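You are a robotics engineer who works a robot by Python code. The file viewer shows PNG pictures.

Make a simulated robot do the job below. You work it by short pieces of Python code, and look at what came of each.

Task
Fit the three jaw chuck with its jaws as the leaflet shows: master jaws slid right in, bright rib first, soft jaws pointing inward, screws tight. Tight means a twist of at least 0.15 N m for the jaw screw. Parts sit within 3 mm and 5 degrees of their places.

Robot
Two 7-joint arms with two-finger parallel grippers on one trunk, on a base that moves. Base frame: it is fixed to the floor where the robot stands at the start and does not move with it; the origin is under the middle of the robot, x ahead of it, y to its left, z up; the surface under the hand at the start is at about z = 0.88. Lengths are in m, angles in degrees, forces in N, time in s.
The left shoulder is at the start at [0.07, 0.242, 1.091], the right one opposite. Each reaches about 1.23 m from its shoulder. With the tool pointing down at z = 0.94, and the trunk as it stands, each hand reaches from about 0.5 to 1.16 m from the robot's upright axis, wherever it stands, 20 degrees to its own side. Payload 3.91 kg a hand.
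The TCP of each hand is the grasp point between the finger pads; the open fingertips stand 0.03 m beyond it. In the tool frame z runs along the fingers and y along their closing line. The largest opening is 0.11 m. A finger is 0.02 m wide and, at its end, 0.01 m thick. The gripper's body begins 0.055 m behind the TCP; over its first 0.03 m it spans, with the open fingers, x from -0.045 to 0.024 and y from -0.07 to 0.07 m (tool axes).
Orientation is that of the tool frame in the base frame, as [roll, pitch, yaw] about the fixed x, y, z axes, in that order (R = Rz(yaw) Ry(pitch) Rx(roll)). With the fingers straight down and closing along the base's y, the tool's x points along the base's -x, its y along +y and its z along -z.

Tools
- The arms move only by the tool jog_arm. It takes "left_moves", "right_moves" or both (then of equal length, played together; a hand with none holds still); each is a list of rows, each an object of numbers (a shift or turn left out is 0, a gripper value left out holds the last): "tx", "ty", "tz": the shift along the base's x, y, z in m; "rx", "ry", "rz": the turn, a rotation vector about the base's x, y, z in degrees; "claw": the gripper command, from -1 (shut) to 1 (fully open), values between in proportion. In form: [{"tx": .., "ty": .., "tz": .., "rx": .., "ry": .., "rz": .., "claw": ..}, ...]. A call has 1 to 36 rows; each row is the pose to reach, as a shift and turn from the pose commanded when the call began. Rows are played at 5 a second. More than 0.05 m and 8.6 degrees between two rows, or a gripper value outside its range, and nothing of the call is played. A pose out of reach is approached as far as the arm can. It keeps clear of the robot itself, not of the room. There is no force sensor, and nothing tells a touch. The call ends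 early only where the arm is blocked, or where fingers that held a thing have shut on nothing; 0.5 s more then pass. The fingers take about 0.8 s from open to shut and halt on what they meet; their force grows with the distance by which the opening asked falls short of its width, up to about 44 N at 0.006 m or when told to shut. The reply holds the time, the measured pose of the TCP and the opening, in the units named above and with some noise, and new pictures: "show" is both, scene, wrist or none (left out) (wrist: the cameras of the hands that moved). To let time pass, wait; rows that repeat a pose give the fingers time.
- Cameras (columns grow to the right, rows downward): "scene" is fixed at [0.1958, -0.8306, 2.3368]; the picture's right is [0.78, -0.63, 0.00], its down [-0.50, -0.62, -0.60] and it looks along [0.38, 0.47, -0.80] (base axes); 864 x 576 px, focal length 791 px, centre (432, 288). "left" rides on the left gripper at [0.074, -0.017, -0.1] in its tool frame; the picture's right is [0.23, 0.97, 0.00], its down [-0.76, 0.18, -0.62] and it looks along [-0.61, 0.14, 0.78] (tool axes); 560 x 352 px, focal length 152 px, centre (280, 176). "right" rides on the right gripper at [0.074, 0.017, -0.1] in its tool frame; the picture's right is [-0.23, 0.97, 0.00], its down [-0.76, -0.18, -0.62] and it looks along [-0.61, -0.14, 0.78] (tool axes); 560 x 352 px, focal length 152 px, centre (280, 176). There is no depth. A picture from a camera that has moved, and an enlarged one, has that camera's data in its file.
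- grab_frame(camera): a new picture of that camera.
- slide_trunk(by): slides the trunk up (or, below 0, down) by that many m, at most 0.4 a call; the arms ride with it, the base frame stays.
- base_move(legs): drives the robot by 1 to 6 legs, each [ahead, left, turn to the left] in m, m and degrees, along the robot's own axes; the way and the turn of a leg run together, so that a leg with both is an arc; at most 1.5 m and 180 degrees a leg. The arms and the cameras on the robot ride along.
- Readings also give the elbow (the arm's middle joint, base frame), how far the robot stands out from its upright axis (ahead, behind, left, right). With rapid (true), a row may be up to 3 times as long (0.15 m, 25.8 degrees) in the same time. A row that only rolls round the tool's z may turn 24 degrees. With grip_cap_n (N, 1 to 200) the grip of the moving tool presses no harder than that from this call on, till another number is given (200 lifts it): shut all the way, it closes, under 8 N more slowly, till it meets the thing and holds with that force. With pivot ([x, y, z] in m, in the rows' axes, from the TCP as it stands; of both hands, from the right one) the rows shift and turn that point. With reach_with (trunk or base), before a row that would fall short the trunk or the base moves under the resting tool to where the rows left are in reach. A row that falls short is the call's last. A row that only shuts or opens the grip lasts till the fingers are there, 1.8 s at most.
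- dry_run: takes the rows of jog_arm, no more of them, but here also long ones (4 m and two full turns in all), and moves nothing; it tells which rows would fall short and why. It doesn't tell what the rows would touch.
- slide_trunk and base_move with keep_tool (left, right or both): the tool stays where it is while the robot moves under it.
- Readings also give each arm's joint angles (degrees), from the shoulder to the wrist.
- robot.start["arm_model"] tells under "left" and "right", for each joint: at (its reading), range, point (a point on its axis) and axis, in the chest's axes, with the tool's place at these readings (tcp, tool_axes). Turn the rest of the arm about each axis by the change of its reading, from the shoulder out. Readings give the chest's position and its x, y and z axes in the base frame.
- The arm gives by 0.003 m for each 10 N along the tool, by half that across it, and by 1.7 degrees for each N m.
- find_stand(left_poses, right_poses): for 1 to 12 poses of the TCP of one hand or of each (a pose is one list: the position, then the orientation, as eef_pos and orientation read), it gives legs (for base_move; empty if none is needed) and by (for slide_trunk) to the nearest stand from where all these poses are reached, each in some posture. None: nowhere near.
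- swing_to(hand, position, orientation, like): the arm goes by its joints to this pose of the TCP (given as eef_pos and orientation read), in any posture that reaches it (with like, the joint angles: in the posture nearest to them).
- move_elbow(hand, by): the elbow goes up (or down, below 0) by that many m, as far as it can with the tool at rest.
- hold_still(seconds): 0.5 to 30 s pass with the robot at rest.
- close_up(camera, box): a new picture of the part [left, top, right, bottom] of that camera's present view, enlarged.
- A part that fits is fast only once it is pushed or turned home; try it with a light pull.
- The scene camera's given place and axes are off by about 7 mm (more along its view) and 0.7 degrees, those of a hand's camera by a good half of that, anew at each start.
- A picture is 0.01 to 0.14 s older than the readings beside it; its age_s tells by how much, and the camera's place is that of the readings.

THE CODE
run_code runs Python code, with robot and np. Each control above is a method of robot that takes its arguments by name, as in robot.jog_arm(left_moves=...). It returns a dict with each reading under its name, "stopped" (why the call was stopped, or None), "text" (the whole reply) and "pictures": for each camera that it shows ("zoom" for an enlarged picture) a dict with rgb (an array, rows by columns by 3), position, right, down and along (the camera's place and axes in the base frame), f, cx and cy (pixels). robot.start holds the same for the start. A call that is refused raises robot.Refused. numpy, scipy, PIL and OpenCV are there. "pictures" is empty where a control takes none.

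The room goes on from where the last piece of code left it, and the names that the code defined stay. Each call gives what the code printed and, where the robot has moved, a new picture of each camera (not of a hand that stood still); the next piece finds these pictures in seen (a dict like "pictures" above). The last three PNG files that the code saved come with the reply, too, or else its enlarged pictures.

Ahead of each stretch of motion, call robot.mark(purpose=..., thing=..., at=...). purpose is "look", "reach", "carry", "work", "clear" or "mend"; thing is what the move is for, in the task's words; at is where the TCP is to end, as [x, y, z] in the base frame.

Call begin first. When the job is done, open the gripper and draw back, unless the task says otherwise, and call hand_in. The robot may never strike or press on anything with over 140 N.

Request:
begin()

```text
The code runs in /workdir/runs/start0.
time_s: 0.0
left_eef_pos: [0.6299, 0.121, 1.2133]
left_orientation: [180.0, 0.0, 179.9]
left_opening: 0.11
left_joint angles: [100.2, 38.9, -65.0, 112.0, -69.8, 115.2, -100.6]
left_elbow: [0.5032, 0.5581, 1.1867]
right_eef_pos: [0.653, -0.3406, 1.1516]
right_orientation: [179.9, -0.1, 180.0]
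right_opening: 0.1102
right_joint angles: [93.6, 60.0, -64.2, 113.5, -76.3, 115.3, -123.1]
right_elbow: [0.3687, -0.6944, 1.1267]
trunk travel left (down, up): [-0.536, 0.404]
robot x, y, heading: [-0.0024, -0.0004, -0.0]
stands out: [0.717, 0.27, 0.646, 0.79]
chest position: [0.0097, -0.0027, 1.0908]
chest axes: [[1.0, 0.0, -0.0091], [0.0, 1.0, 0.0014], [0.0091, -0.0014, 1.0]]
at 0 s; pictures: scene, right, left
```

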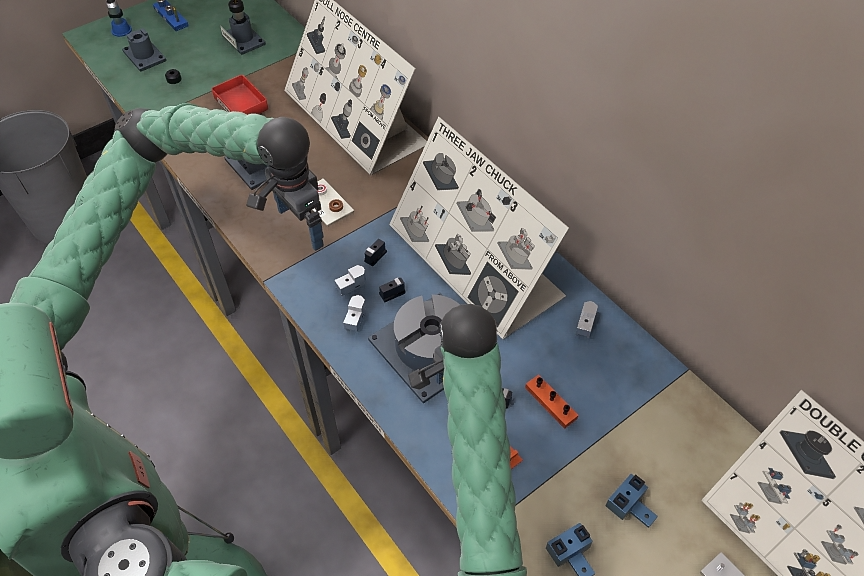

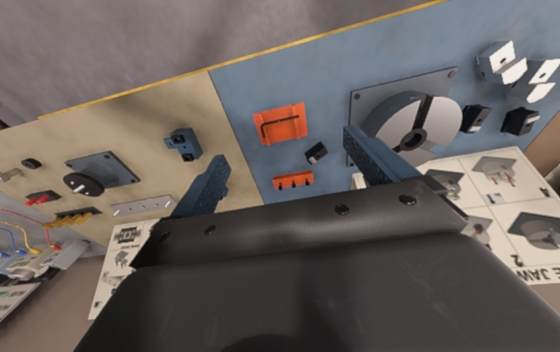

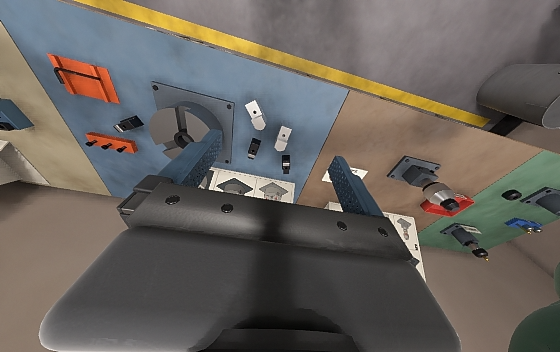

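```python
from PIL import Image
import json
def save(p,name):
    Image.fromarray(p['rgb']).save(name)
print(robot.start.keys())
for k,v in robot.start.items():
    if k not in('pictures','text'): print(k,v)
for k,v in robot.start['pictures'].items():
    print(k,{a:b for a,b in v.items() if a!='rgb'})
r=robot.close_up(camera='scene',box=[380,110,580,340]); save(r['pictures']['zoom'],'a.png'); print(r['text']); print(r['pictures']['zoom']['rgb'].shape)
r=robot.close_up(camera='scene',box=[410,140,520,240]); save(r['pictures']['zoom'],'b.png')
r=robot.close_up(camera='scene',box=[470,200,570,320]); save(r['pictures']['zoom'],'c.png')
```

```text
dict_keys(['stopped', 'text', 'time_s', 'left_eef_pos', 'left_orientation', 'left_opening', 'left_joint angles', 'left_elbow', 'right_eef_pos', 'right_orientation', 'right_opening', 'right_joint angles', 'right_elbow', 'trunk travel left (down, up)', 'robot x, y, heading', 'stands out', 'chest position', 'chest axes', 'pictures', 'arm_model'])
stopped None
time_s 0.0
left_eef_pos [0.6299, 0.121, 1.2133]
left_orientation [180.0, 0.0, 179.9]
left_opening 0.11
left_joint angles [100.2, 38.9, -65.0, 112.0, -69.8, 115.2, -100.6]
left_elbow [0.5032, 0.5581, 1.1867]
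right_eef_pos [0.653, -0.3406, 1.1516]
right_orientation [179.9, -0.1, 180.0]
right_opening 0.1102
right_joint angles [93.6, 60.0, -64.2, 113.5, -76.3, 115.3, -123.1]
right_elbow [0.3687, -0.6944, 1.1267]
trunk travel left (down, up) [-0.536, 0.404]
robot x, y, heading [-0.0024, -0.0004, -0.0]
stands out [0.717, 0.27, 0.646, 0.79]
chest position [0.0097, -0.0027, 1.0908]
chest axes [[1.0, 0.0, -0.0091], [0.0, 1.0, 0.0014], [0.0091, -0.0014, 1.0]]
arm_model {'left': {'at': [100.15, 38.9, -64.97, 112.03, -69.75, 115.18, -100.59], 'range': [[-66.0, 170.0], [-23.0, 147.0], [-147.0, 147.0], [2.0, 144.0], [-164.0, 164.0], [-115.0, 115.0], [-172.0, 172.0]], 'point': [[0.0601, 0.1574, 0.0011], [0.0601, 0.2441, 0.0009], [0.1842, 0.346, 0.0242], [0.4915, 0.5577, 0.0978], [0.5499, 0.4275, 0.1787], [0.6039, 0.1259, 0.3248], [0.6048, 0.1258, 0.2698]], 'axis': [[0.0, -1.0, 0.0014], [-0.1852, 0.0014, 0.9827], [-0.7647, -0.6282, -0.1432], [0.4289, -0.3305, -0.8407], [-0.1589, 0.8886, -0.4303], [0.9828, 0.1841, 0.0174], [-0.0181, 0.0021, 0.9998]], 'slides': [False, False, False, False, False, False, False], 'tcp': [0.6073, 0.1255, 0.1348], 'tool_axes': [[-0.9998, -0.0003, -0.0181], [-0.0002, 1.0, -0.0021], [0.0181, -0.0021, -0.9998]]}, 'right': {'at': [93.58, 60.04, -64.22, 113.52, -76.27, 115.28, -123.08], 'range': [[-66.0, 170.0], [-23.0, 147.0], [-147.0, 147.0], [2.0, 144.0], [-164.0, 164.0], [-115.0, 115.0], [-172.0, 172.0]], 'point': [[0.0601, -0.1543, 0.0015], [0.0601, -0.2409, 0.0016], [0.1409, -0.3815, 0.0076], [0.3573, -0.6927, 0.0398], [0.4629, -0.5943, 0.1175], [0.628, -0.3368, 0.2647], [0.6289, -0.3369, 0.2097]], 'axis': [[0.0, -1.0, 0.0014], [0.0715, -0.0014, -0.9974], [0.4982, -0.8663, 0.0369], [-0.4402, -0.216, 0.8715], [0.4861, 0.7587, 0.4336], [-0.8378, 0.5457, -0.0156],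 [0.0171, -0.0024, -0.9999]], 'slides': [False, False, False, False, False, False, False], 'tcp': [0.6312, -0.3372, 0.0747], 'tool_axes': [[-0.9999, -0.0001, -0.0171], [-0.0001, 1.0, -0.0024], [0.0171, -0.0024, -0.9999]]}}
scene {'position': array([ 0.1958, -0.8306,  2.3368]), 'right': array([ 0.7753, -0.6316,  0.    ]), 'down': array([-0.5049, -0.6197, -0.6009]), 'along': array([ 0.3795,  0.4659, -0.7993]), 'f': 791.3, 'cx': 432.0, 'cy': 288.0, 'age_s': 0.03}
right {'position': array([ 0.5776, -0.3232,  1.2535]), 'right': array([ 2.260e-01,  9.742e-01, -5.000e-04]), 'down': array([ 0.7625, -0.1766,  0.6224]), 'along': array([ 0.6062, -0.141 , -0.7827]), 'f': 152.5, 'cx': 280.0, 'cy': 176.0, 'age_s': 0.053}
left {'position': array([0.5553, 0.106 , 1.3139]), 'right': array([-2.291e-01,  9.734e-01,  1.000e-04]), 'down': array([0.7607, 0.179 , 0.6239]), 'along': array([ 0.6073,  0.1429, -0.7815]), 'f': 152.5, 'cx': 280.0, 'cy': 176.0, 'age_s': 0.026}
2.50 times; it has an f, cx and cy of its own
(576, 864, 3)
at 0 s; pictures: a.png, b.png, c.png
```

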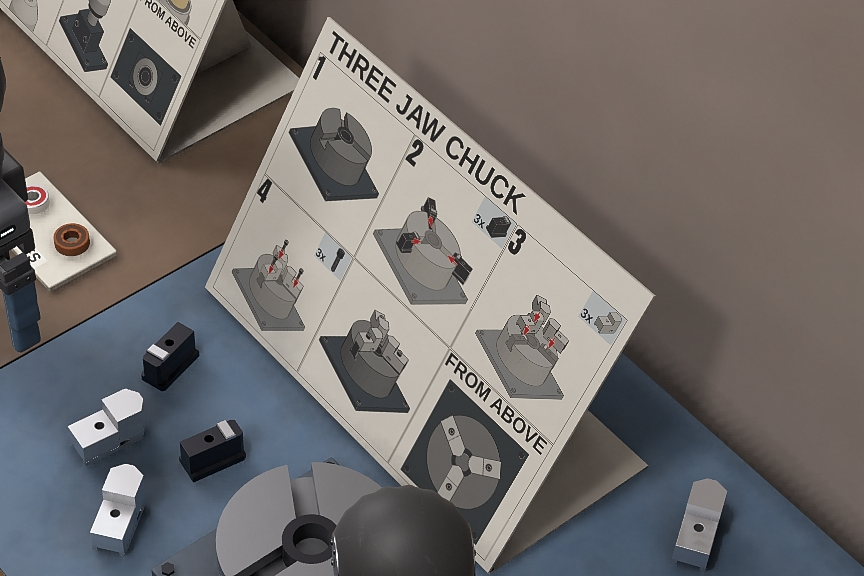

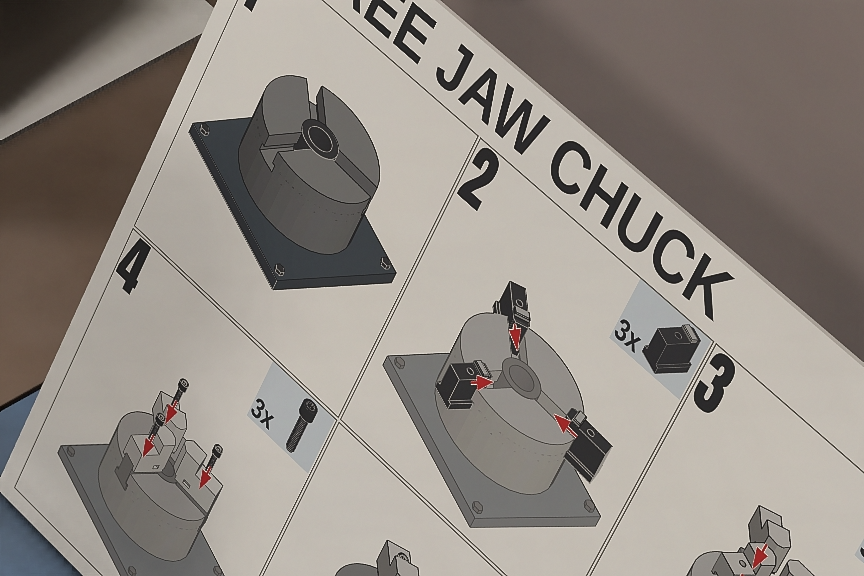

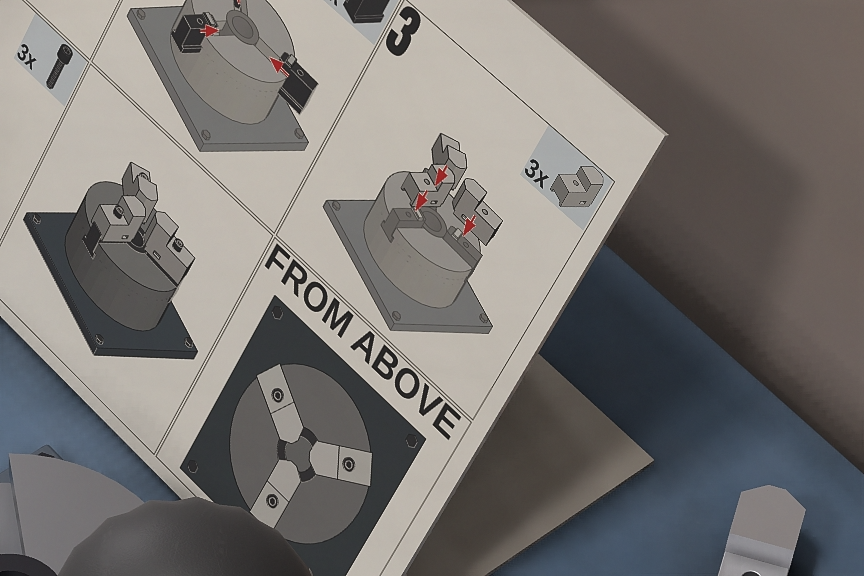

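```python
def zoom(cam,box,name=None):
    p=robot.close_up(camera=cam,box=[int(round(b)) for b in box])['pictures']['zoom']
    if name: save(p,name)
    return p
def crop(p,box,name,s=3):
    im=Image.fromarray(p['rgb']).crop(box); im=im.resize((im.width*s,im.height*s),Image.LANCZOS); im.save(name)
p=zoom('scene',[450,182,522,240],'a.png')
p=zoom('scene',[490,218,562,272],'b.png')
p=zoom('scene',[395,200,480,280],'c.png')
```

```text
at 0 s; pictures: a.png, b.png, c.png
```

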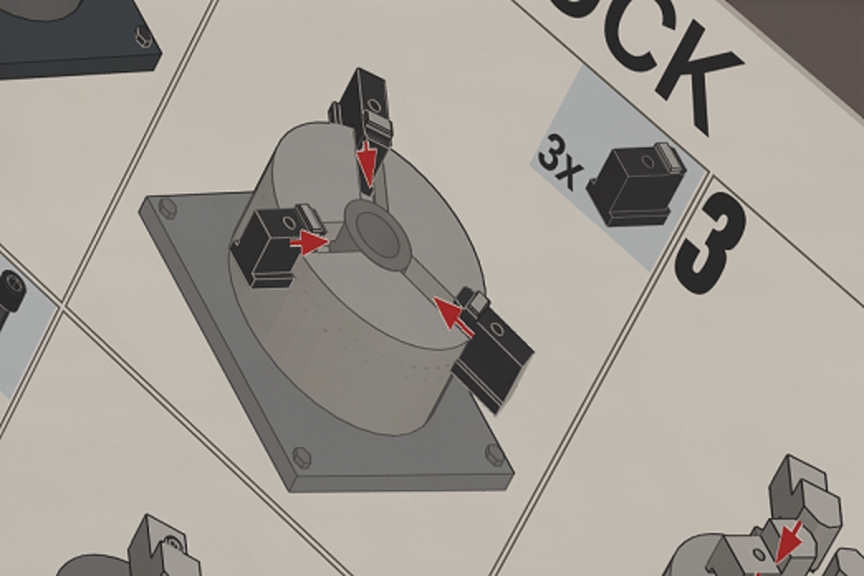

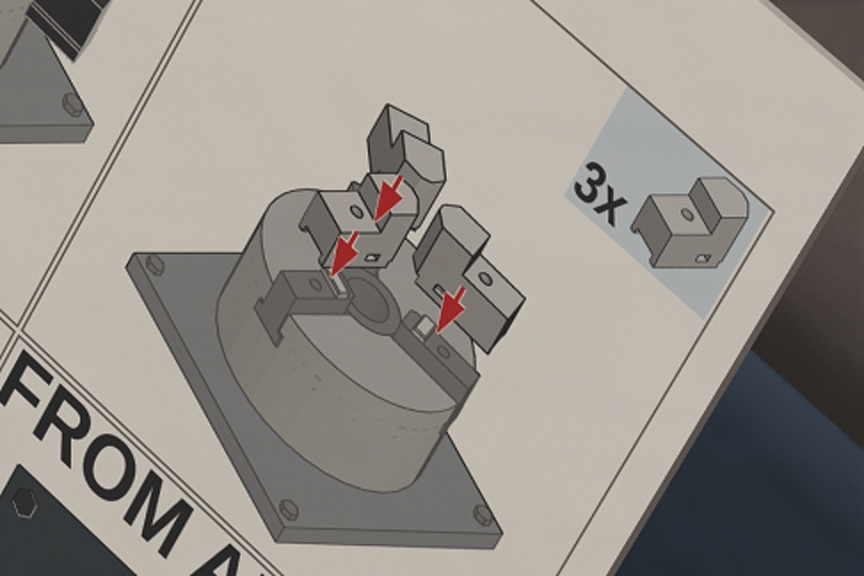

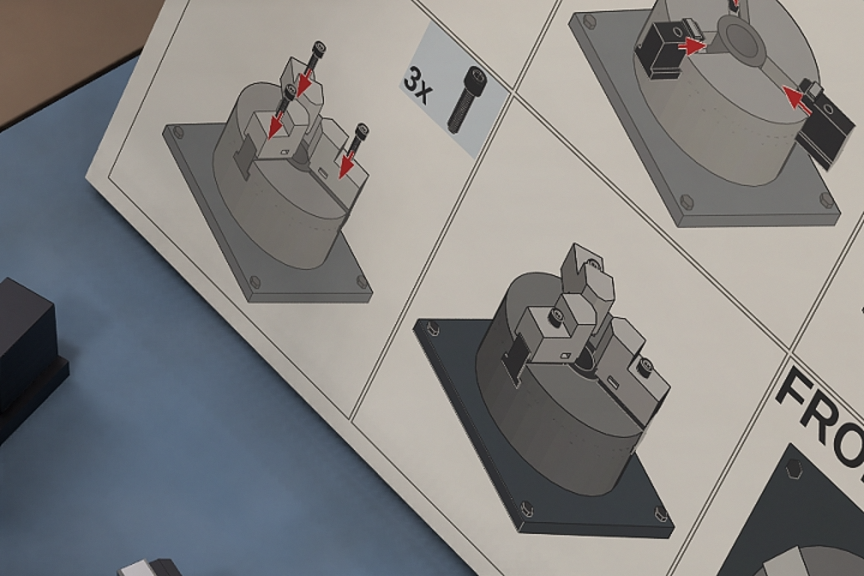

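```python
z1=zoom('scene',[310,235,454,331],'a.png')
z2=zoom('scene',[355,290,499,410],'b.png')
z3=zoom('scene',[480,360,624,480],'c.png')
```

```text
at 0 s; pictures: a.png, b.png, c.png
```

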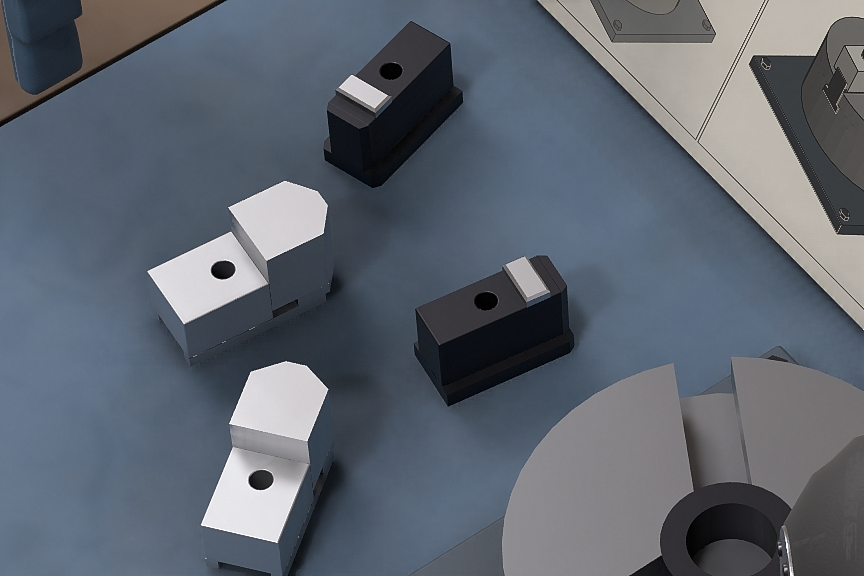

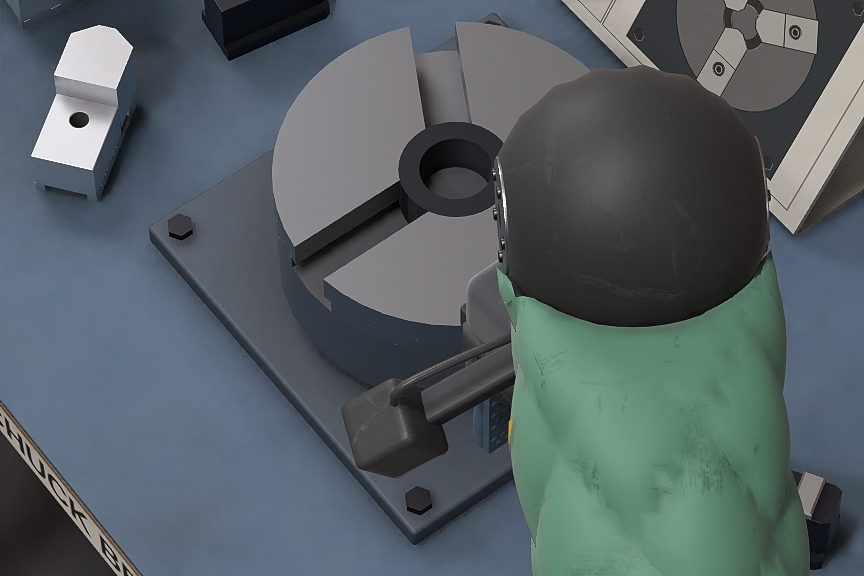

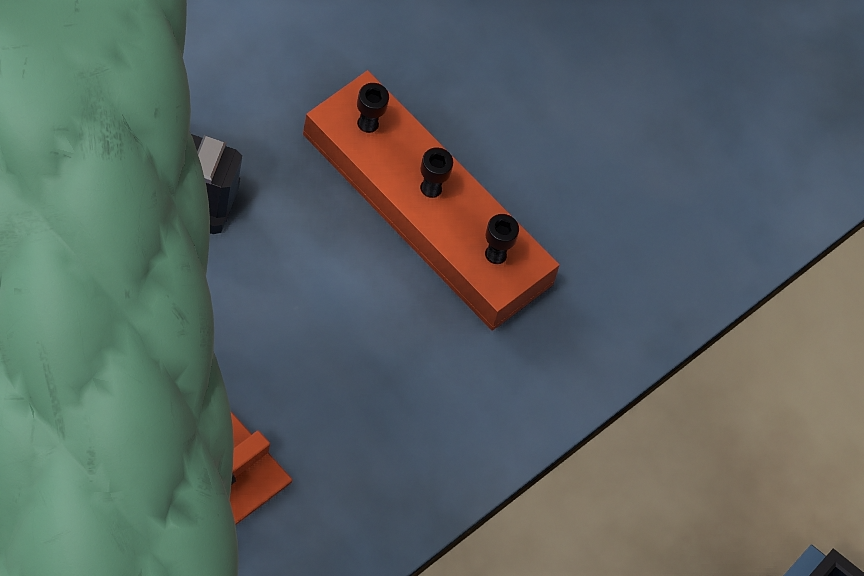

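```python
zl1=zoom('left',[140,70,320,190],'a.png')
zr1=zoom('right',[230,90,380,200],'b.png')
zr2=zoom('right',[335,30,560,180],'c.png')
```

```text
at 0 s; pictures: a.png, b.png, c.png
```

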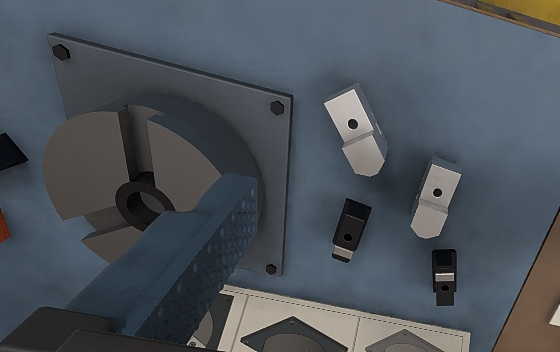

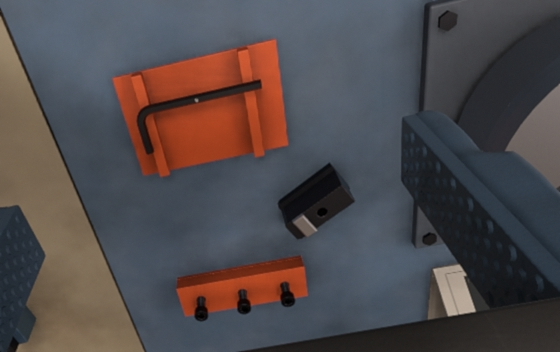

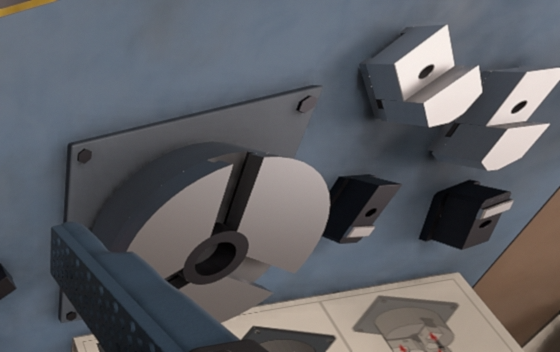

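```python
import time, cv2, pickle, os
from scipy.spatial.transform import Rotation as Rot
from scipy.optimize import least_squares
print(os.getcwd())
np.set_printoptions(precision=4,suppress=True,linewidth=160)
t=time.time()
p=zoom('left',[140,70,233,128]); print({a:b for a,b in p.items() if a!='rgb'},p['rgb'].shape,time.time()-t)
p=zoom('scene',[310,235,454,331]); print({a:b for a,b in p.items() if a!='rgb'},p['rgb'].shape,time.time()-t)
r=robot.close_up(camera='left',box=[140,70,140+560/6,70+352/6]); p=r['pictures']['zoom']; print(r.keys(),r['text'],{a:b for a,b in p.items() if a!='rgb'})
r=robot.grab_frame(camera='left'); print(r.keys(), r['text'])
p=r['pictures']['left'];print({a:b for a,b in p.items() if a!='rgb'})
print(repr(p['position'][0]),repr(p['right'][0]))
```

```text
/workdir/runs/start0
{'position': array([0.5553, 0.106 , 1.3139]), 'right': array([-0.2291,  0.9734,  0.0001]), 'down': array([0.7607, 0.179 , 0.6239]), 'along': array([ 0.6073,  0.1429, -0.7815]), 'f': 918.2, 'cx': 843.0, 'cy': 639.7, 'age_s': 0.026} (352, 560, 3) 0.45125460624694824
{'position': array([ 0.1958, -0.8306,  2.3368]), 'right': array([ 0.7753, -0.6316,  0.    ]), 'down': array([-0.5049, -0.6197, -0.6009]), 'along': array([ 0.3795,  0.4659, -0.7993]), 'f': 4747.6, 'cx': 732.0, 'cy': 318.0, 'age_s': 0.03} (576, 864, 3) 0.850275993347168
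dict_keys(['stopped', 'text', '6.00 times; it has an f, cx and cy of its own', 'pictures']) 6.00 times; it has an f, cx and cy of its own {'position': array([0.5553, 0.106 , 1.3139]), 'right': array([-0.2291,  0.9734,  0.0001]), 'down': array([0.7607, 0.179 , 0.6239]), 'along': array([ 0.6073,  0.1429, -0.7815]), 'f': 914.4, 'cx': 839.8, 'cy': 635.6, 'age_s': 0.026}
dict_keys(['stopped', 'text', 'taken', 'pictures']) taken
{'position': array([0.5553, 0.106 , 1.3139]), 'right': array([-0.2291,  0.9734,  0.0001]), 'down': array([0.7607, 0.179 , 0.6239]), 'along': array([ 0.6073,  0.1429, -0.7815]), 'f': 152.5, 'cx': 280.0, 'cy': 176.0, 'age_s': 0.026}
np.float64(0.5553) np.float64(-0.2291)
at 0 s; pictures: 014_zoom.png, 015_zoom.png, 016_zoom.png
```

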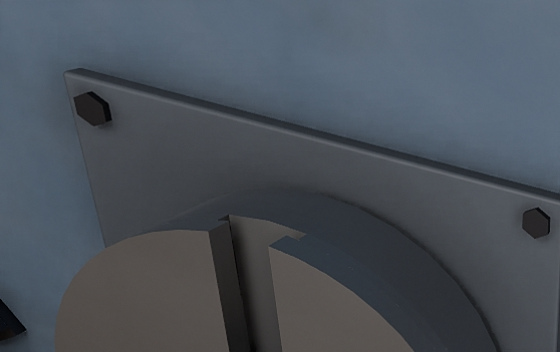

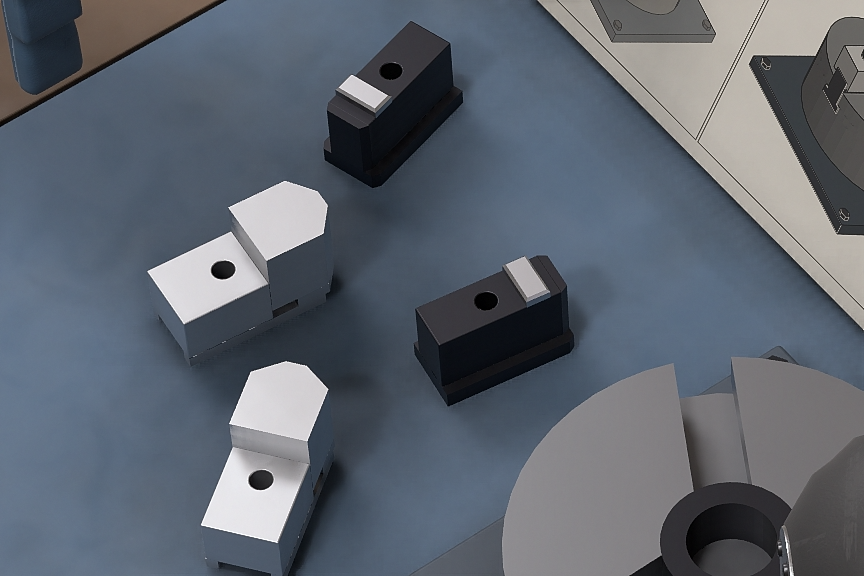

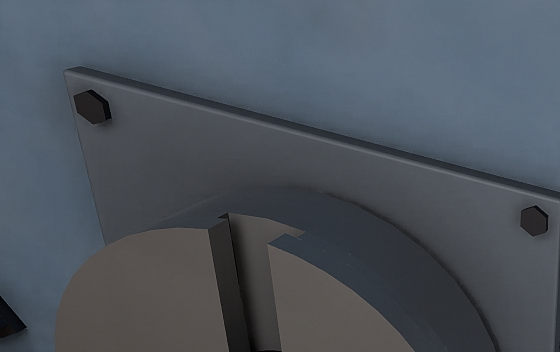

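```python
lib=r'''
import numpy as np, cv2, pickle, time
from PIL import Image, ImageDraw
from scipy.spatial.transform import Rotation as Rot
from scipy.optimize import least_squares
SZ={'scene':(864,576),'left':(560,352),'right':(560,352)}
def mosaic(cam,box=None,S=6):
    W,H=SZ[cam]
    if box is None: box=[0,0,W,H]
    tw,th=W/S,H/S
    nx=max(1,int(np.ceil((box[2]-box[0]-2)/(tw-2)-1e-6))); ny=max(1,int(np.ceil((box[3]-box[1]-2)/(th-2)-1e-6)))
    xs=np.linspace(box[0],box[2]-tw,nx) if nx>1 else [(box[0]+box[2]-tw)/2]
    ys=np.linspace(box[1],box[3]-th,ny) if ny>1 else [(box[1]+box[3]-th)/2]
    can=np.zeros((H*6,W*6,3),np.uint8); F=None
    for y in ys:
        for x in xs:
            x=float(np.clip(x,0,W-tw)); y=float(np.clip(y,0,H-th))
            p=robot.close_up(camera=cam,box=[x,y,x+tw,y+th])['pictures']['zoom']
            F={'scene':4747.6}.get(cam,914.7)
            s=F/p['f']
            M=np.array([[s,0,W*3-0.5-s*(p['cx']-0.5)],[0,s,H*3-0.5-s*(p['cy']-0.5)]])
            x0=int(max(0,np.ceil(M[0,2]+1))); y0=int(max(0,np.ceil(M[1,2]+1)))
            x1=int(min(W*6,M[0,2]+s*W-2)); y1=int(min(H*6,M[1,2]+s*H-2))
            M[0,2]-=x0; M[1,2]-=y0
            can[y0:y1,x0:x1]=cv2.warpAffine(p['rgb'],M,(x1-x0,y1-y0),flags=cv2.INTER_CUBIC,borderMode=cv2.BORDER_REPLICATE)
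    q={k:np.array(p[k]) for k in('position','right','down','along')}
    q.update(rgb=can,f=F,cx=W*3.0,cy=H*3.0,cam=cam)
    return q
def camR(p):
    M=np.stack([p['right'],p['down'],p['along']],1)
    U,_,Vt=np.linalg.svd(M); return U@Vt
def ray(p,u,v):
    d=camR(p)@np.array([(u-p['cx'])/p['f'],(v-p['cy'])/p['f'],1.0]); return d/np.linalg.norm(d)
def onz(p,u,v,z):
    d=ray(p,u,v); return p['position']+d*(z-p['position'][2])/d[2]
def proj(p,X):
    c=(np.asarray(X)-p['position'])@camR(p)
    return np.stack([p['cx']+p['f']*c[...,0]/c[...,2],p['cy']+p['f']*c[...,1]/c[...,2]],-1)
def tri(obs):
    A=np.zeros((3,3));b=np.zeros(3)
    for p,u,v in obs:
        d=ray(p,u,v);M=np.eye(3)-np.outer(d,d);A+=M;b+=M@p['position']
    X=np.linalg.solve(A,b)
    return X,[np.round(proj(p,X)-[u,v],1) for p,u,v in obs]
def view(p,box,name,s=None,gamma=1.0,grid=True,pts=None,lines=None,gain=1.0):
    box=[int(round(b)) for b in box]
    w,h=box[2]-box[0],box[3]-box[1]
    if s is None: s=min(1200/w,900/h)
    im=Image.fromarray(p['rgb']).crop(box).resize((int(round(w*s)),int(round(h*s))),Image.BICUBIC if s>1 else Image.LANCZOS)
    if gamma!=1 or gain!=1: im=Image.fromarray((255*np.clip(gain*np.asarray(im)/255.,0,1)**gamma).astype(np.uint8))
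    d=ImageDraw.Draw(im)
    if grid:
        st=[k for k in(5,10,20,50,100,200,500,1000) if k*s>=70][0]
        for x in range((box[0]//st+1)*st,box[2],st):
            d.line([((x-box[0])*s,0),((x-box[0])*s,8)],fill=(255,255,0)); d.text(((x-box[0])*s+2,8),str(x),fill=(255,255,0))
        for y in range((box[1]//st+1)*st,box[3],st):
            d.line([(0,(y-box[1])*s),(8,(y-box[1])*s)],fill=(255,255,0)); d.text((10,(y-box[1])*s-5),str(y),fill=(255,255,0))
    if lines is not None:
        for L in lines:
            L=(np.asarray(L)-box[:2])*s-0.5
            d.line([tuple(a) for a in L],fill=(0,255,0),width=1)
    if pts is not None:
        for q in pts:
            x,y=(q[0]-box[0])*s-0.5,(q[1]-box[1])*s-0.5
            d.line([(x-4,y),(x+4,y)],fill=(255,0,0)); d.line([(x,y-4),(x,y+4)],fill=(255,0,0))
    if name: im.save(name)
    return im
'''
open('lib.py','w').write(lib); exec(lib)
V={}
t=time.time()
V['s0']=mosaic('scene',[255,200,700,540])
V['l0']=mosaic('left',[20,30,400,240])
V['r0']=mosaic('right',[160,20,560,240])
print(time.time()-t)
for k,h in(('l0','left'),('r0','right')):
    V[k]['tcp']=np.array(robot.start[h+'_eef_pos']); V[k]['rpy']=np.array(robot.start[h+'_orientation']); V[k]['open']=robot.start[h+'_opening']
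view(V['l0'],[240,280,1840,1180],'a.png',gamma=0.7)
view(V['r0'],[1440,200,3360,1300],'b.png',gamma=0.7)
view(V['s0'],[1900,1350,3700,2900],'c.png',gamma=0.7)
```

```text
29.05697727203369
at 0 s; pictures: a.png, b.png, c.png
```

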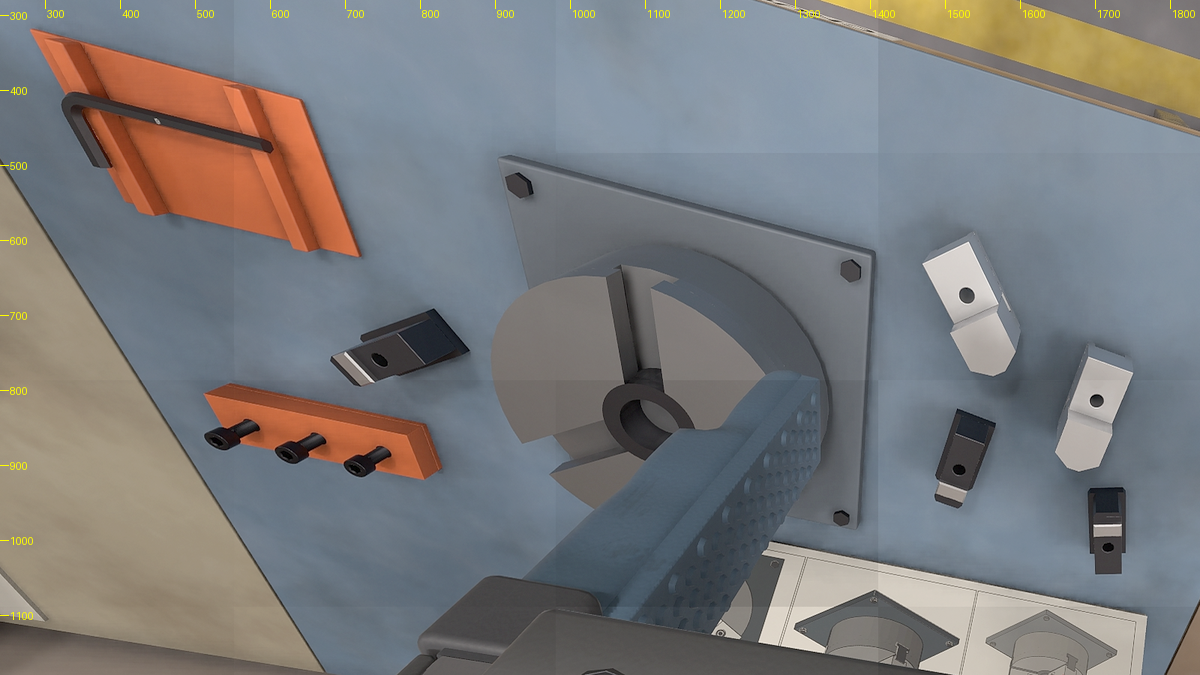

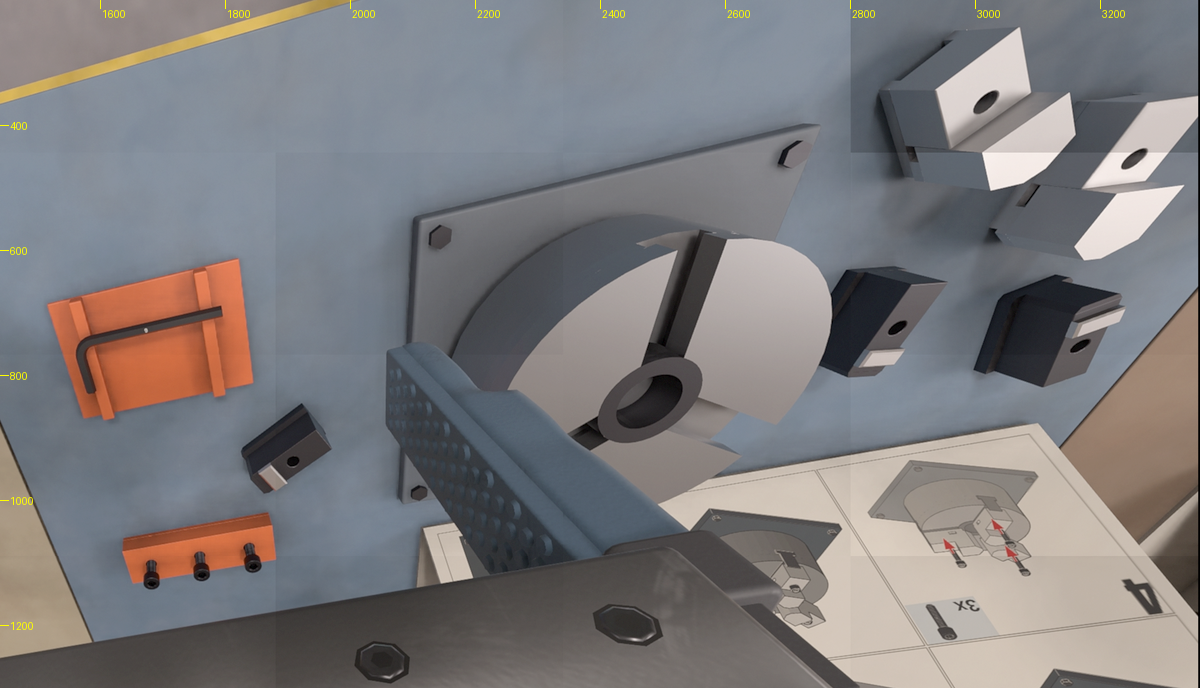

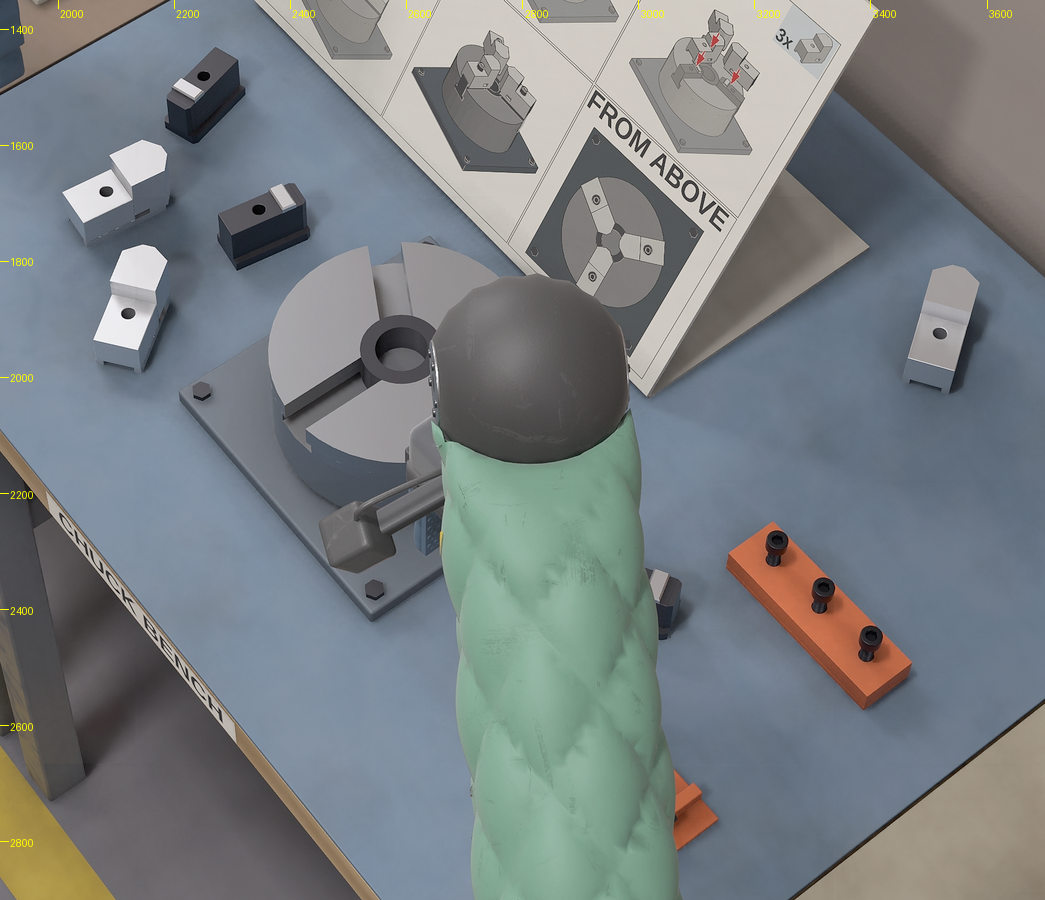

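```python
lib2=r'''
def patches(items,name,r=25,s=6,cols=4,gamma=0.6):
    n=len(items); rows=(n+cols-1)//cols; w=2*r*s
    can=Image.new('RGB',(cols*w,rows*w))
    for i,(lab,p,u,v) in enumerate(items):
        u0,v0=int(round(u)),int(round(v))
        im=view(p,[u0-r,v0-r,u0+r,v0+r],None,s=s,gamma=gamma,grid=False,pts=[(u,v)])
        d=ImageDraw.Draw(im); d.text((3,3),f"{lab} {u:.1f},{v:.1f}",fill=(255,255,0)); d.rectangle([0,0,w-1,w-1],outline=(0,0,0))
        can.paste(im,((i%cols)*w,(i//cols)*w))
    can.save(name)
def blob(p,u,v,r=22):
    u0,v0=int(u)-r,int(v)-r
    g=p['rgb'][v0:v0+2*r,u0:u0+2*r].astype(np.float32).mean(2)
    g=cv2.resize(g,None,fx=4,fy=4,interpolation=cv2.INTER_CUBIC); g=cv2.GaussianBlur(g,(0,0),2)
    c=np.array([(u-u0)*4,(v-v0)*4])
    from scipy.ndimage import map_coordinates
    for it in range(2):
        P=[]
        for a in np.linspace(0,2*np.pi,60,endpoint=False):
            t=np.arange(4,r*4-6); d=np.array([np.cos(a),np.sin(a)])
            pr=map_coordinates(g,[c[1]+t*d[1]-.5,c[0]+t*d[0]-.5],order=1,mode='nearest')
            gr=np.gradient(np.log(pr+15)); 
            th=0.45*gr.max(); k=np.argmax(gr>th)
            while k+1<len(gr) and gr[k+1]>gr[k]: k+=1
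            P.append(c+t[k]*d)
        P=np.array(P,np.float32)
        Q=P
        for j in range(5):
            (cx,cy),(a,b),an=cv2.fitEllipse(Q)
            an=np.radians(an); Rm=np.array([[np.cos(an),np.sin(an)],[-np.sin(an),np.cos(an)]])
            e=np.abs(np.linalg.norm(((P-[cx,cy])@Rm.T)/[a/2,b/2],axis=1)-1)
            Q=P[e<=np.quantile(e,0.75)]
        c=np.array([cx,cy])
    return u0+c[0]/4,v0+c[1]/4
'''
open('lib2.py','w').write(lib2); exec(lib2)
def L(x,y): return (240+x*4/3,280+y*4/3)
def Rr(x,y): return (1440+x*1.6,200+y*1.6)
def Sc(x,y): return (1900+x*1550/900,1350+y*1550/900)
O={}
O['hM1']={'s0':Sc(203.5,76),'l0':L(1108,547),'r0':Rr(1080,346)}
O['hM2']={'s0':Sc(259,210),'l0':L(959,470),'r0':Rr(898,328)}
O['hS1']={'s0':Sc(106,191),'l0':L(1097,401),'r0':Rr(1135,158)}
O['hS2']={'s0':Sc(128,313),'l0':L(967,295),'r0':Rr(986,101)}
O['hM3']={'l0':L(379,360),'r0':Rr(293,461)}
for k in list(O):
    for v in O[k]: O[k][v]=blob(V[v],*O[k][v],r={'s0':19,'l0':15,'r0':30 if k!='hM3' else 15}[v])
patches([(k+v,V[v],*O[k][v]) for k in O for v in O[k]],'a.png',r=30,s=4,cols=5)
O2={}
O2['B1']={'s0':Sc(202,390),'l0':L(850,272),'r0':Rr(796,154)}
O2['B2']={'s0':Sc(375,588),'l0':L(516,186),'r0':Rr(441,238)}
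O2['sc1']={'s0':Sc(777,539),'l0':L(356,468),'r0':Rr(253,567)}
O2['sc2']={'s0':Sc(824,586),'l0':L(287,455),'r0':Rr(202,574)}
O2['sc3']={'s0':Sc(871,635),'l0':L(217,441),'r0':Rr(152,582)}
patches([(k+v,V[v],*O2[k][v]) for k in O2 for v in O2[k]],'b.png',r=30,s=4,cols=5)
O3={}
O3['cA_R']={'s0':Sc(306,430),'l0':L(607,277),'r0':Rr(678,250)}
O3['cA_L']={'s0':Sc(284,405),'l0':L(651,290),'r0':Rr(727,238)}
O3['cB_L']={'s0':Sc(367,246),'r0':Rr(778,423)}
O3['cB_R']={'s0':Sc(402,242),'r0':Rr(741,455)}
O3['hold1']={'s0':Sc(728,554),'l0':L(420,423),'r0':Rr(270,524)}
O3['hold2']={'s0':Sc(867,696),'l0':L(205,394),'r0':Rr(123,549)}
O3['hold3']={'s0':Sc(773,522),'l0':L(425,479),'r0':Rr(275,559)}
patches([(k+v,V[v],*O3[k][v]) for k in O3 for v in O3[k]],'c.png',r=20,s=6,cols=5)
O.update(O2);O.update(O3)
for k in O: print(k,*tri([(V[v],*O[k][v]) for v in O[k]]))
```

```text
hM1 [0.8356 0.1891 0.9101] [array([-37.1,  -2.6]), array([-7. ,  2.3]), array([-42.8,  24.2])]
hM2 [0.798  0.0769 0.908 ] [array([-35.2,  -4. ]), array([-5.8,  3.1]), array([-38.8,  22.4])]
hS1 [0.7302 0.1533 0.9048] [array([-35.7,  -2. ]), array([-9.7,  1.1]), array([-44.5,  34.9])]
hS2 [0.6859 0.0657 0.9031] [array([-34.3,  -2.8]), array([-9.4,  1.3]), array([-42.3,  36.4])]
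hM3 [ 0.8041 -0.2725  0.9048] [array([-0.4,  2.5]), array([-0.3, -2.5])]
B1 [ 0.6927 -0.0026  0.8889] [array([-33.5,  -2.8]), array([-7. ,  1.5]), array([-34.6,  31.7])]
B2 [ 0.6915 -0.181   0.8839] [array([-28.4,  -1.9]), array([-0. ,  4.9]), array([-20.9,  20.1])]
sc1 [ 0.8967 -0.318   0.9032] [array([-14.3,  -4.2]), array([ 5.1, 10.5]), array([-13.2,  -3.3])]
sc2 [ 0.8964 -0.3593  0.9024] [array([-12.9,  -2.6]), array([ 6.4, 10. ]), array([-11.5,  -2.5])]
sc3 [ 0.8958 -0.4006  0.9019] [array([-10. ,  -2.2]), array([ 5.9, 10.1]), array([-9.5, -3.8])]
cA_R [ 0.7015 -0.1017  0.9558] [array([-33.1,  -5.9]), array([-5.4,  3.6]), array([-39.2,  26.9])]
cA_L [ 0.7016 -0.0809  0.9569] [array([-31.9,  -4.3]), array([-5.7,  1. ]), array([-38.4,  30.5])]
cB_L [ 0.8026 -0.0345  0.9771] [array([-31.1,   3.2]), array([-30.9,  28.3])]
cB_R [ 0.8254 -0.0399  0.9695] [array([-31.6,  -0.4]), array([-32.1,  24.1])]
hold1 [ 0.8794 -0.2964  0.8702] [array([-17.5,   3.3]), array([ 3.2, 19.5]), array([-11.6,  -7.5])]
hold2 [ 0.8775 -0.4208  0.8762] [array([-9.2,  0.2]), array([6.2, 8.8]), array([-7.4, -1.7])]
hold3 [ 0.9154 -0.2983  0.8782] [array([-15.3,  -5.1]), array([4.8, 9.1]), array([-13.8,  -2.2])]
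at 0 s; pictures: a.png, b.png, c.png
```

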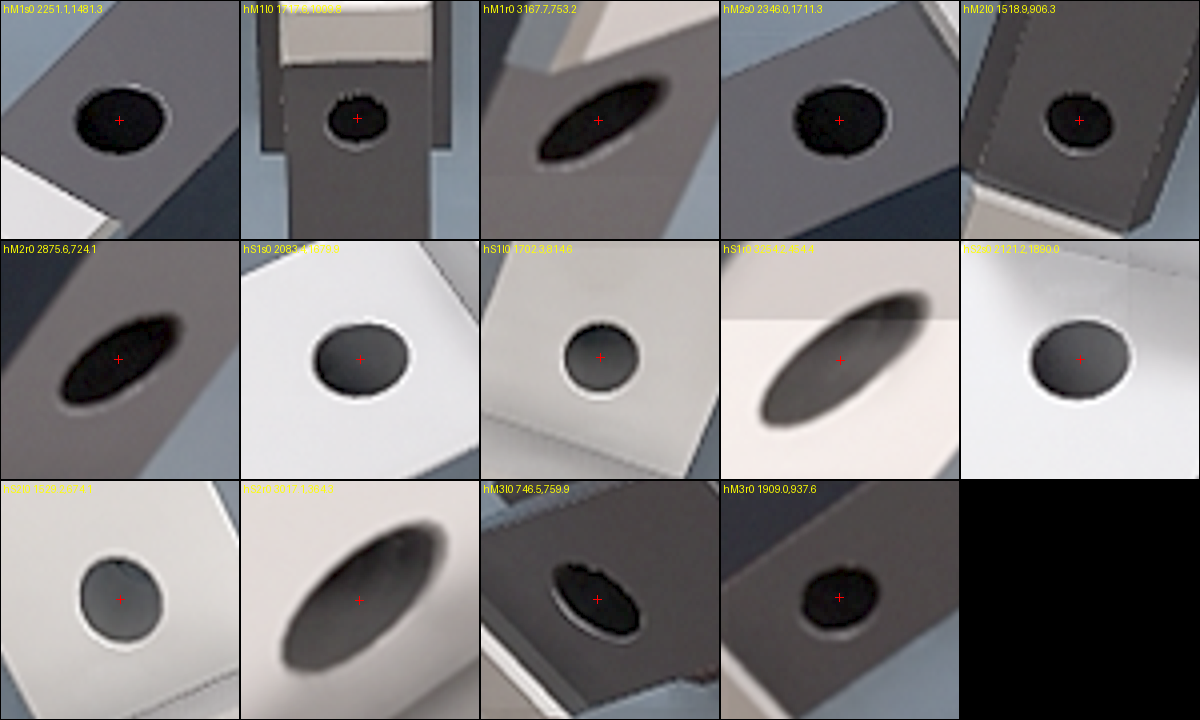

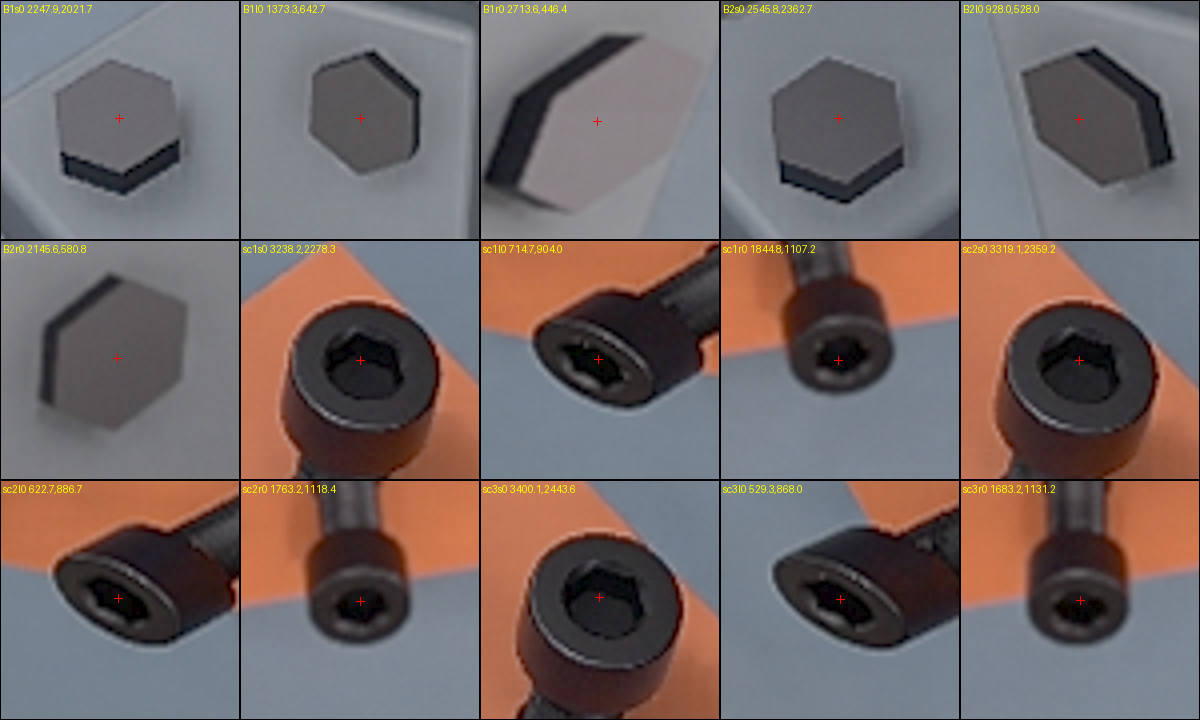

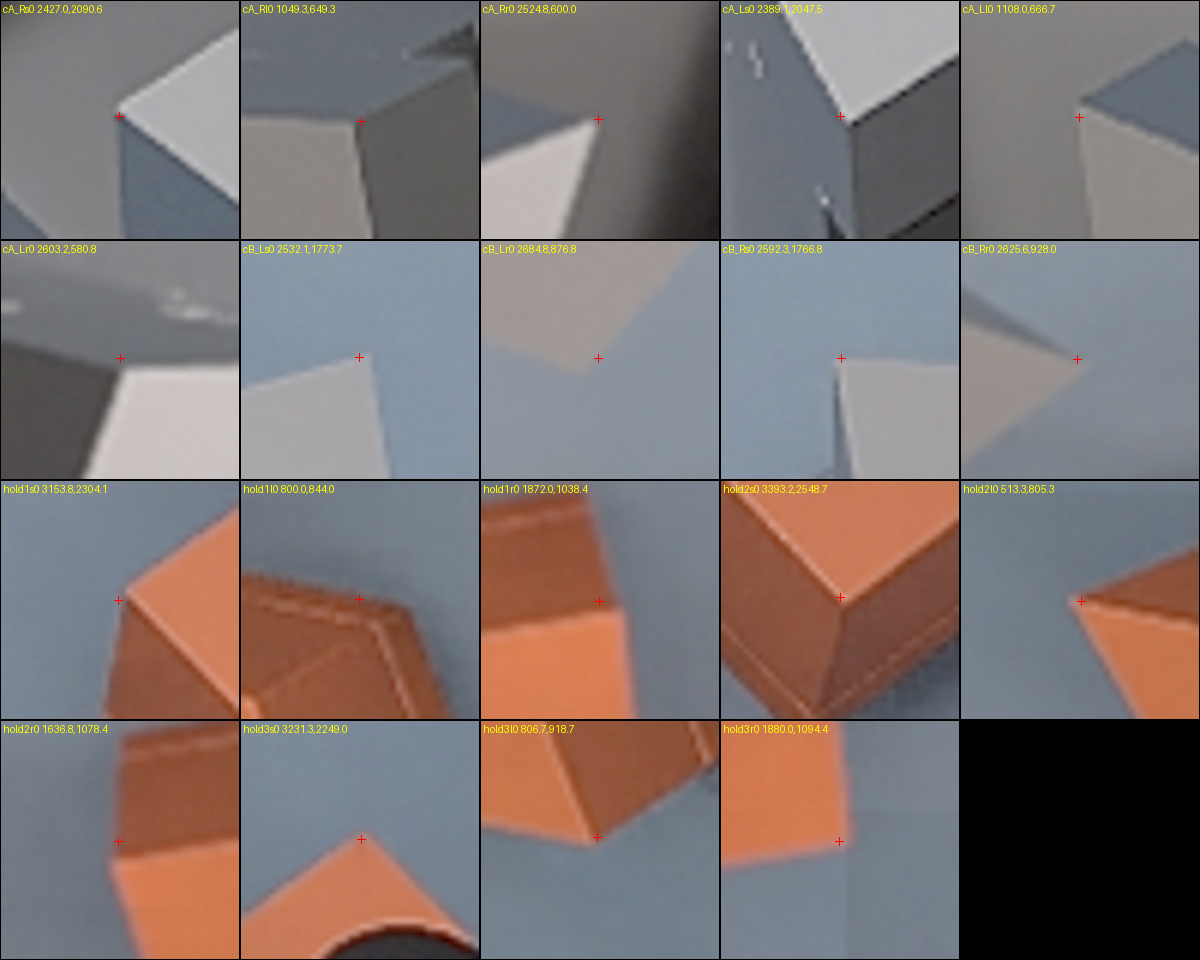

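```python
def adj(k,v,du,dv,s): O[k][v]=(O[k][v][0]+du/s,O[k][v][1]+dv/s)
adj('B1','s0',-2,-1.5,4);adj('B1','l0',1.5,-3,4);adj('B1','r0',12,3,4)
adj('B2','s0',-1,2,4);adj('B2','l0',5,1,4);adj('B2','r0',3,-3,4)
adj('sc1','s0',4,6,4);adj('sc1','l0',-4,3,4);adj('sc1','r0',3,-3,4)
adj('sc2','s0',2,6,4);adj('sc2','l0',-1,2,4);adj('sc2','r0',-1,6,4)
adj('sc3','s0',6,4,4);adj('sc3','l0',-1,4,4);adj('sc3','r0',-2,6,4)
adj('cA_R','s0',-2,-8,6);adj('cA_R','l0',-6,2,6);adj('cA_R','r0',-1,0,6)
adj('cA_L','s0',9,9,6);adj('cA_L','l0',-1,-13,6);adj('cA_L','r0',2,10,6)
adj('cB_L','s0',10,-3,6);adj('cB_L','r0',-15,16,6);adj('cB_R','s0',-5,0,6);adj('cB_R','r0',13,9,6)
adj('hold1','s0',6,-7,6);adj('hold1','l0',-110,95,6);adj('hold1','r0',22,9,6)
adj('hold2','s0',2,8,6);adj('hold2','l0',-12,-3,6);adj('hold2','r0',-6,20,6)
adj('hold3','s0',3,-7,6);adj('hold3','l0',-3,8,6);adj('hold3','r0',12,6,6)
for k in('hM1','hM2','hM3'):
    for v in O[k]:
        if v!='s0': adj(k,v,0,0.6,1)
def corr(p,d):
    q=dict(p); R=camR(p); R2=R@Rot.from_rotvec(d[3:6]).as_matrix()
    q['position']=p['position']+R@d[:3]; q['right'],q['down'],q['along']=R2.T
    return q
keys=list(O)
def res(x,full=False):
    C={v:corr(V[v],x[6*i:6*i+6]) for i,v in enumerate(['s0','l0','r0'])}
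    P=dict(zip(keys,x[18:].reshape(-1,3))); r=[]
    for k in keys:
        for v in O[k]: r+=list((proj(C[v],P[k])-O[k][v])/0.7)
    for g in(['hM1','hM2','hM3'],['hS1','hS2'],['B1','B2'],['sc1','sc2','sc3'],['cA_R','cA_L','cB_L','cB_R'],['hold1','hold2','hold3']):
        z=np.array([P[k][2] for k in g]); r+=list((z-z.mean())/0.0002)
    r+=list(x[:6]/np.r_[.005,.005,.01,[np.radians(.5)]*3])
    r+=list(x[6:18]/np.tile(np.r_[.003,.003,.005,[np.radians(.3)]*3],2))
    return (C,P) if full else np.array(r)
x0=np.r_[np.zeros(18),np.concatenate([tri([(V[v],*O[k][v]) for v in O[k]])[0] for k in keys])]
s=least_squares(res,x0,x_scale=0.001); print(s.cost)
print(s.x[:18].reshape(3,6)*np.r_[1000,1000,1000,57.3,57.3,57.3])
C,P=res(s.x,True)
for k in keys: print(k,P[k],[np.round(proj(C[v],P[k])-O[k][v],1) for v in O[k]])
```

```text
11.553728358448486
[[-2.5391 -2.0943  7.102   0.007  -0.4626 -0.4697]
 [ 1.8313 -1.1504 -5.1848 -0.1307 -0.4929 -0.443 ]
 [-2.0152  1.9598  6.7571  0.3504  0.0165  0.4634]]
hM1 [0.832  0.1895 0.9122] [array([ 0.1, -0.1]), array([ 0. , -0.3]), array([0., 0.])]
hM2 [0.7937 0.0762 0.9122] [array([ 0.2, -0. ]), array([ 0.2, -0.3]), array([-0., -0.])]
hS1 [0.7274 0.1546 0.9055] [array([-0.1,  0.2]), array([ 0., -0.]), array([0.1, 0.2])]
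hS2 [0.6828 0.066  0.9055] [array([0.1, 0.2]), array([0. , 0.3]), array([ 0. , -0.2])]
hM3 [ 0.8016 -0.2766  0.9122] [array([-0.1, -0. ]), array([0.2, 0.1])]
B1 [ 0.6887 -0.0031  0.8945] [array([-0.4,  0.1]), array([-0.3,  0.3]), array([0. , 0.1])]
B2 [ 0.6862 -0.1812  0.8946] [array([-0.1,  0.1]), array([ 0.2, -0.1]), array([-0.1,  0.1])]
sc1 [ 0.8835 -0.3149  0.9196] [array([0.1, 0.1]), array([-0. ,  0.3]), array([ 0.1, -0.4])]
sc2 [ 0.883  -0.3549  0.9196] [array([-0. ,  0.3]), array([0.1, 0.1]), array([0.2, 0.1])]
sc3 [ 0.8823 -0.395   0.9195] [array([-0.2, -0.1]), array([ 0. , -0.3]), array([-0.1,  0.6])]
cA_R [ 0.6972 -0.1025  0.9625] [array([-0.1, -0.2]), array([ 0.1, -0. ]), array([-0.2, -0.1])]
cA_L [ 0.6975 -0.0819  0.9624] [array([ 0.2, -0.1]), array([-0. , -0.4]), array([0.2, 0.2])]
cB_L [ 0.8085 -0.0199  0.9625] [array([0., 0.]), array([ 0., -0.])]
cB_R [ 0.8264 -0.0306  0.9624] [array([0.1, 0. ]), array([ 0., -0.])]
hold1 [ 0.8657 -0.2948  0.8959] [array([-0.1,  0. ]), array([0.2, 0.4]), array([-0.4, -0.3])]
hold2 [ 0.864  -0.4146  0.8958] [array([ 0.1, -0.2]), array([-0.2, -0.2]), array([ 0.1, -0. ])]
hold3 [ 0.9019 -0.2952  0.8959] [array([ 0.1, -0.3]), array([-0.1,  0.2]), array([-0.2, -0.5])]
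at 0 s; pictures: none, as the robot has not moved
```

```python
view(C['s0'],[2250,1640,2460,1830],'a.png',gamma=0.45)
view(C['s0'],[1990,1570,2220,1790],'b.png',gamma=0.7)
view(C['s0'],[2340,1860,2680,2180],'c.png',gamma=0.5)
```

```text
at 0 s; pictures: a.png, b.png, c.png
```

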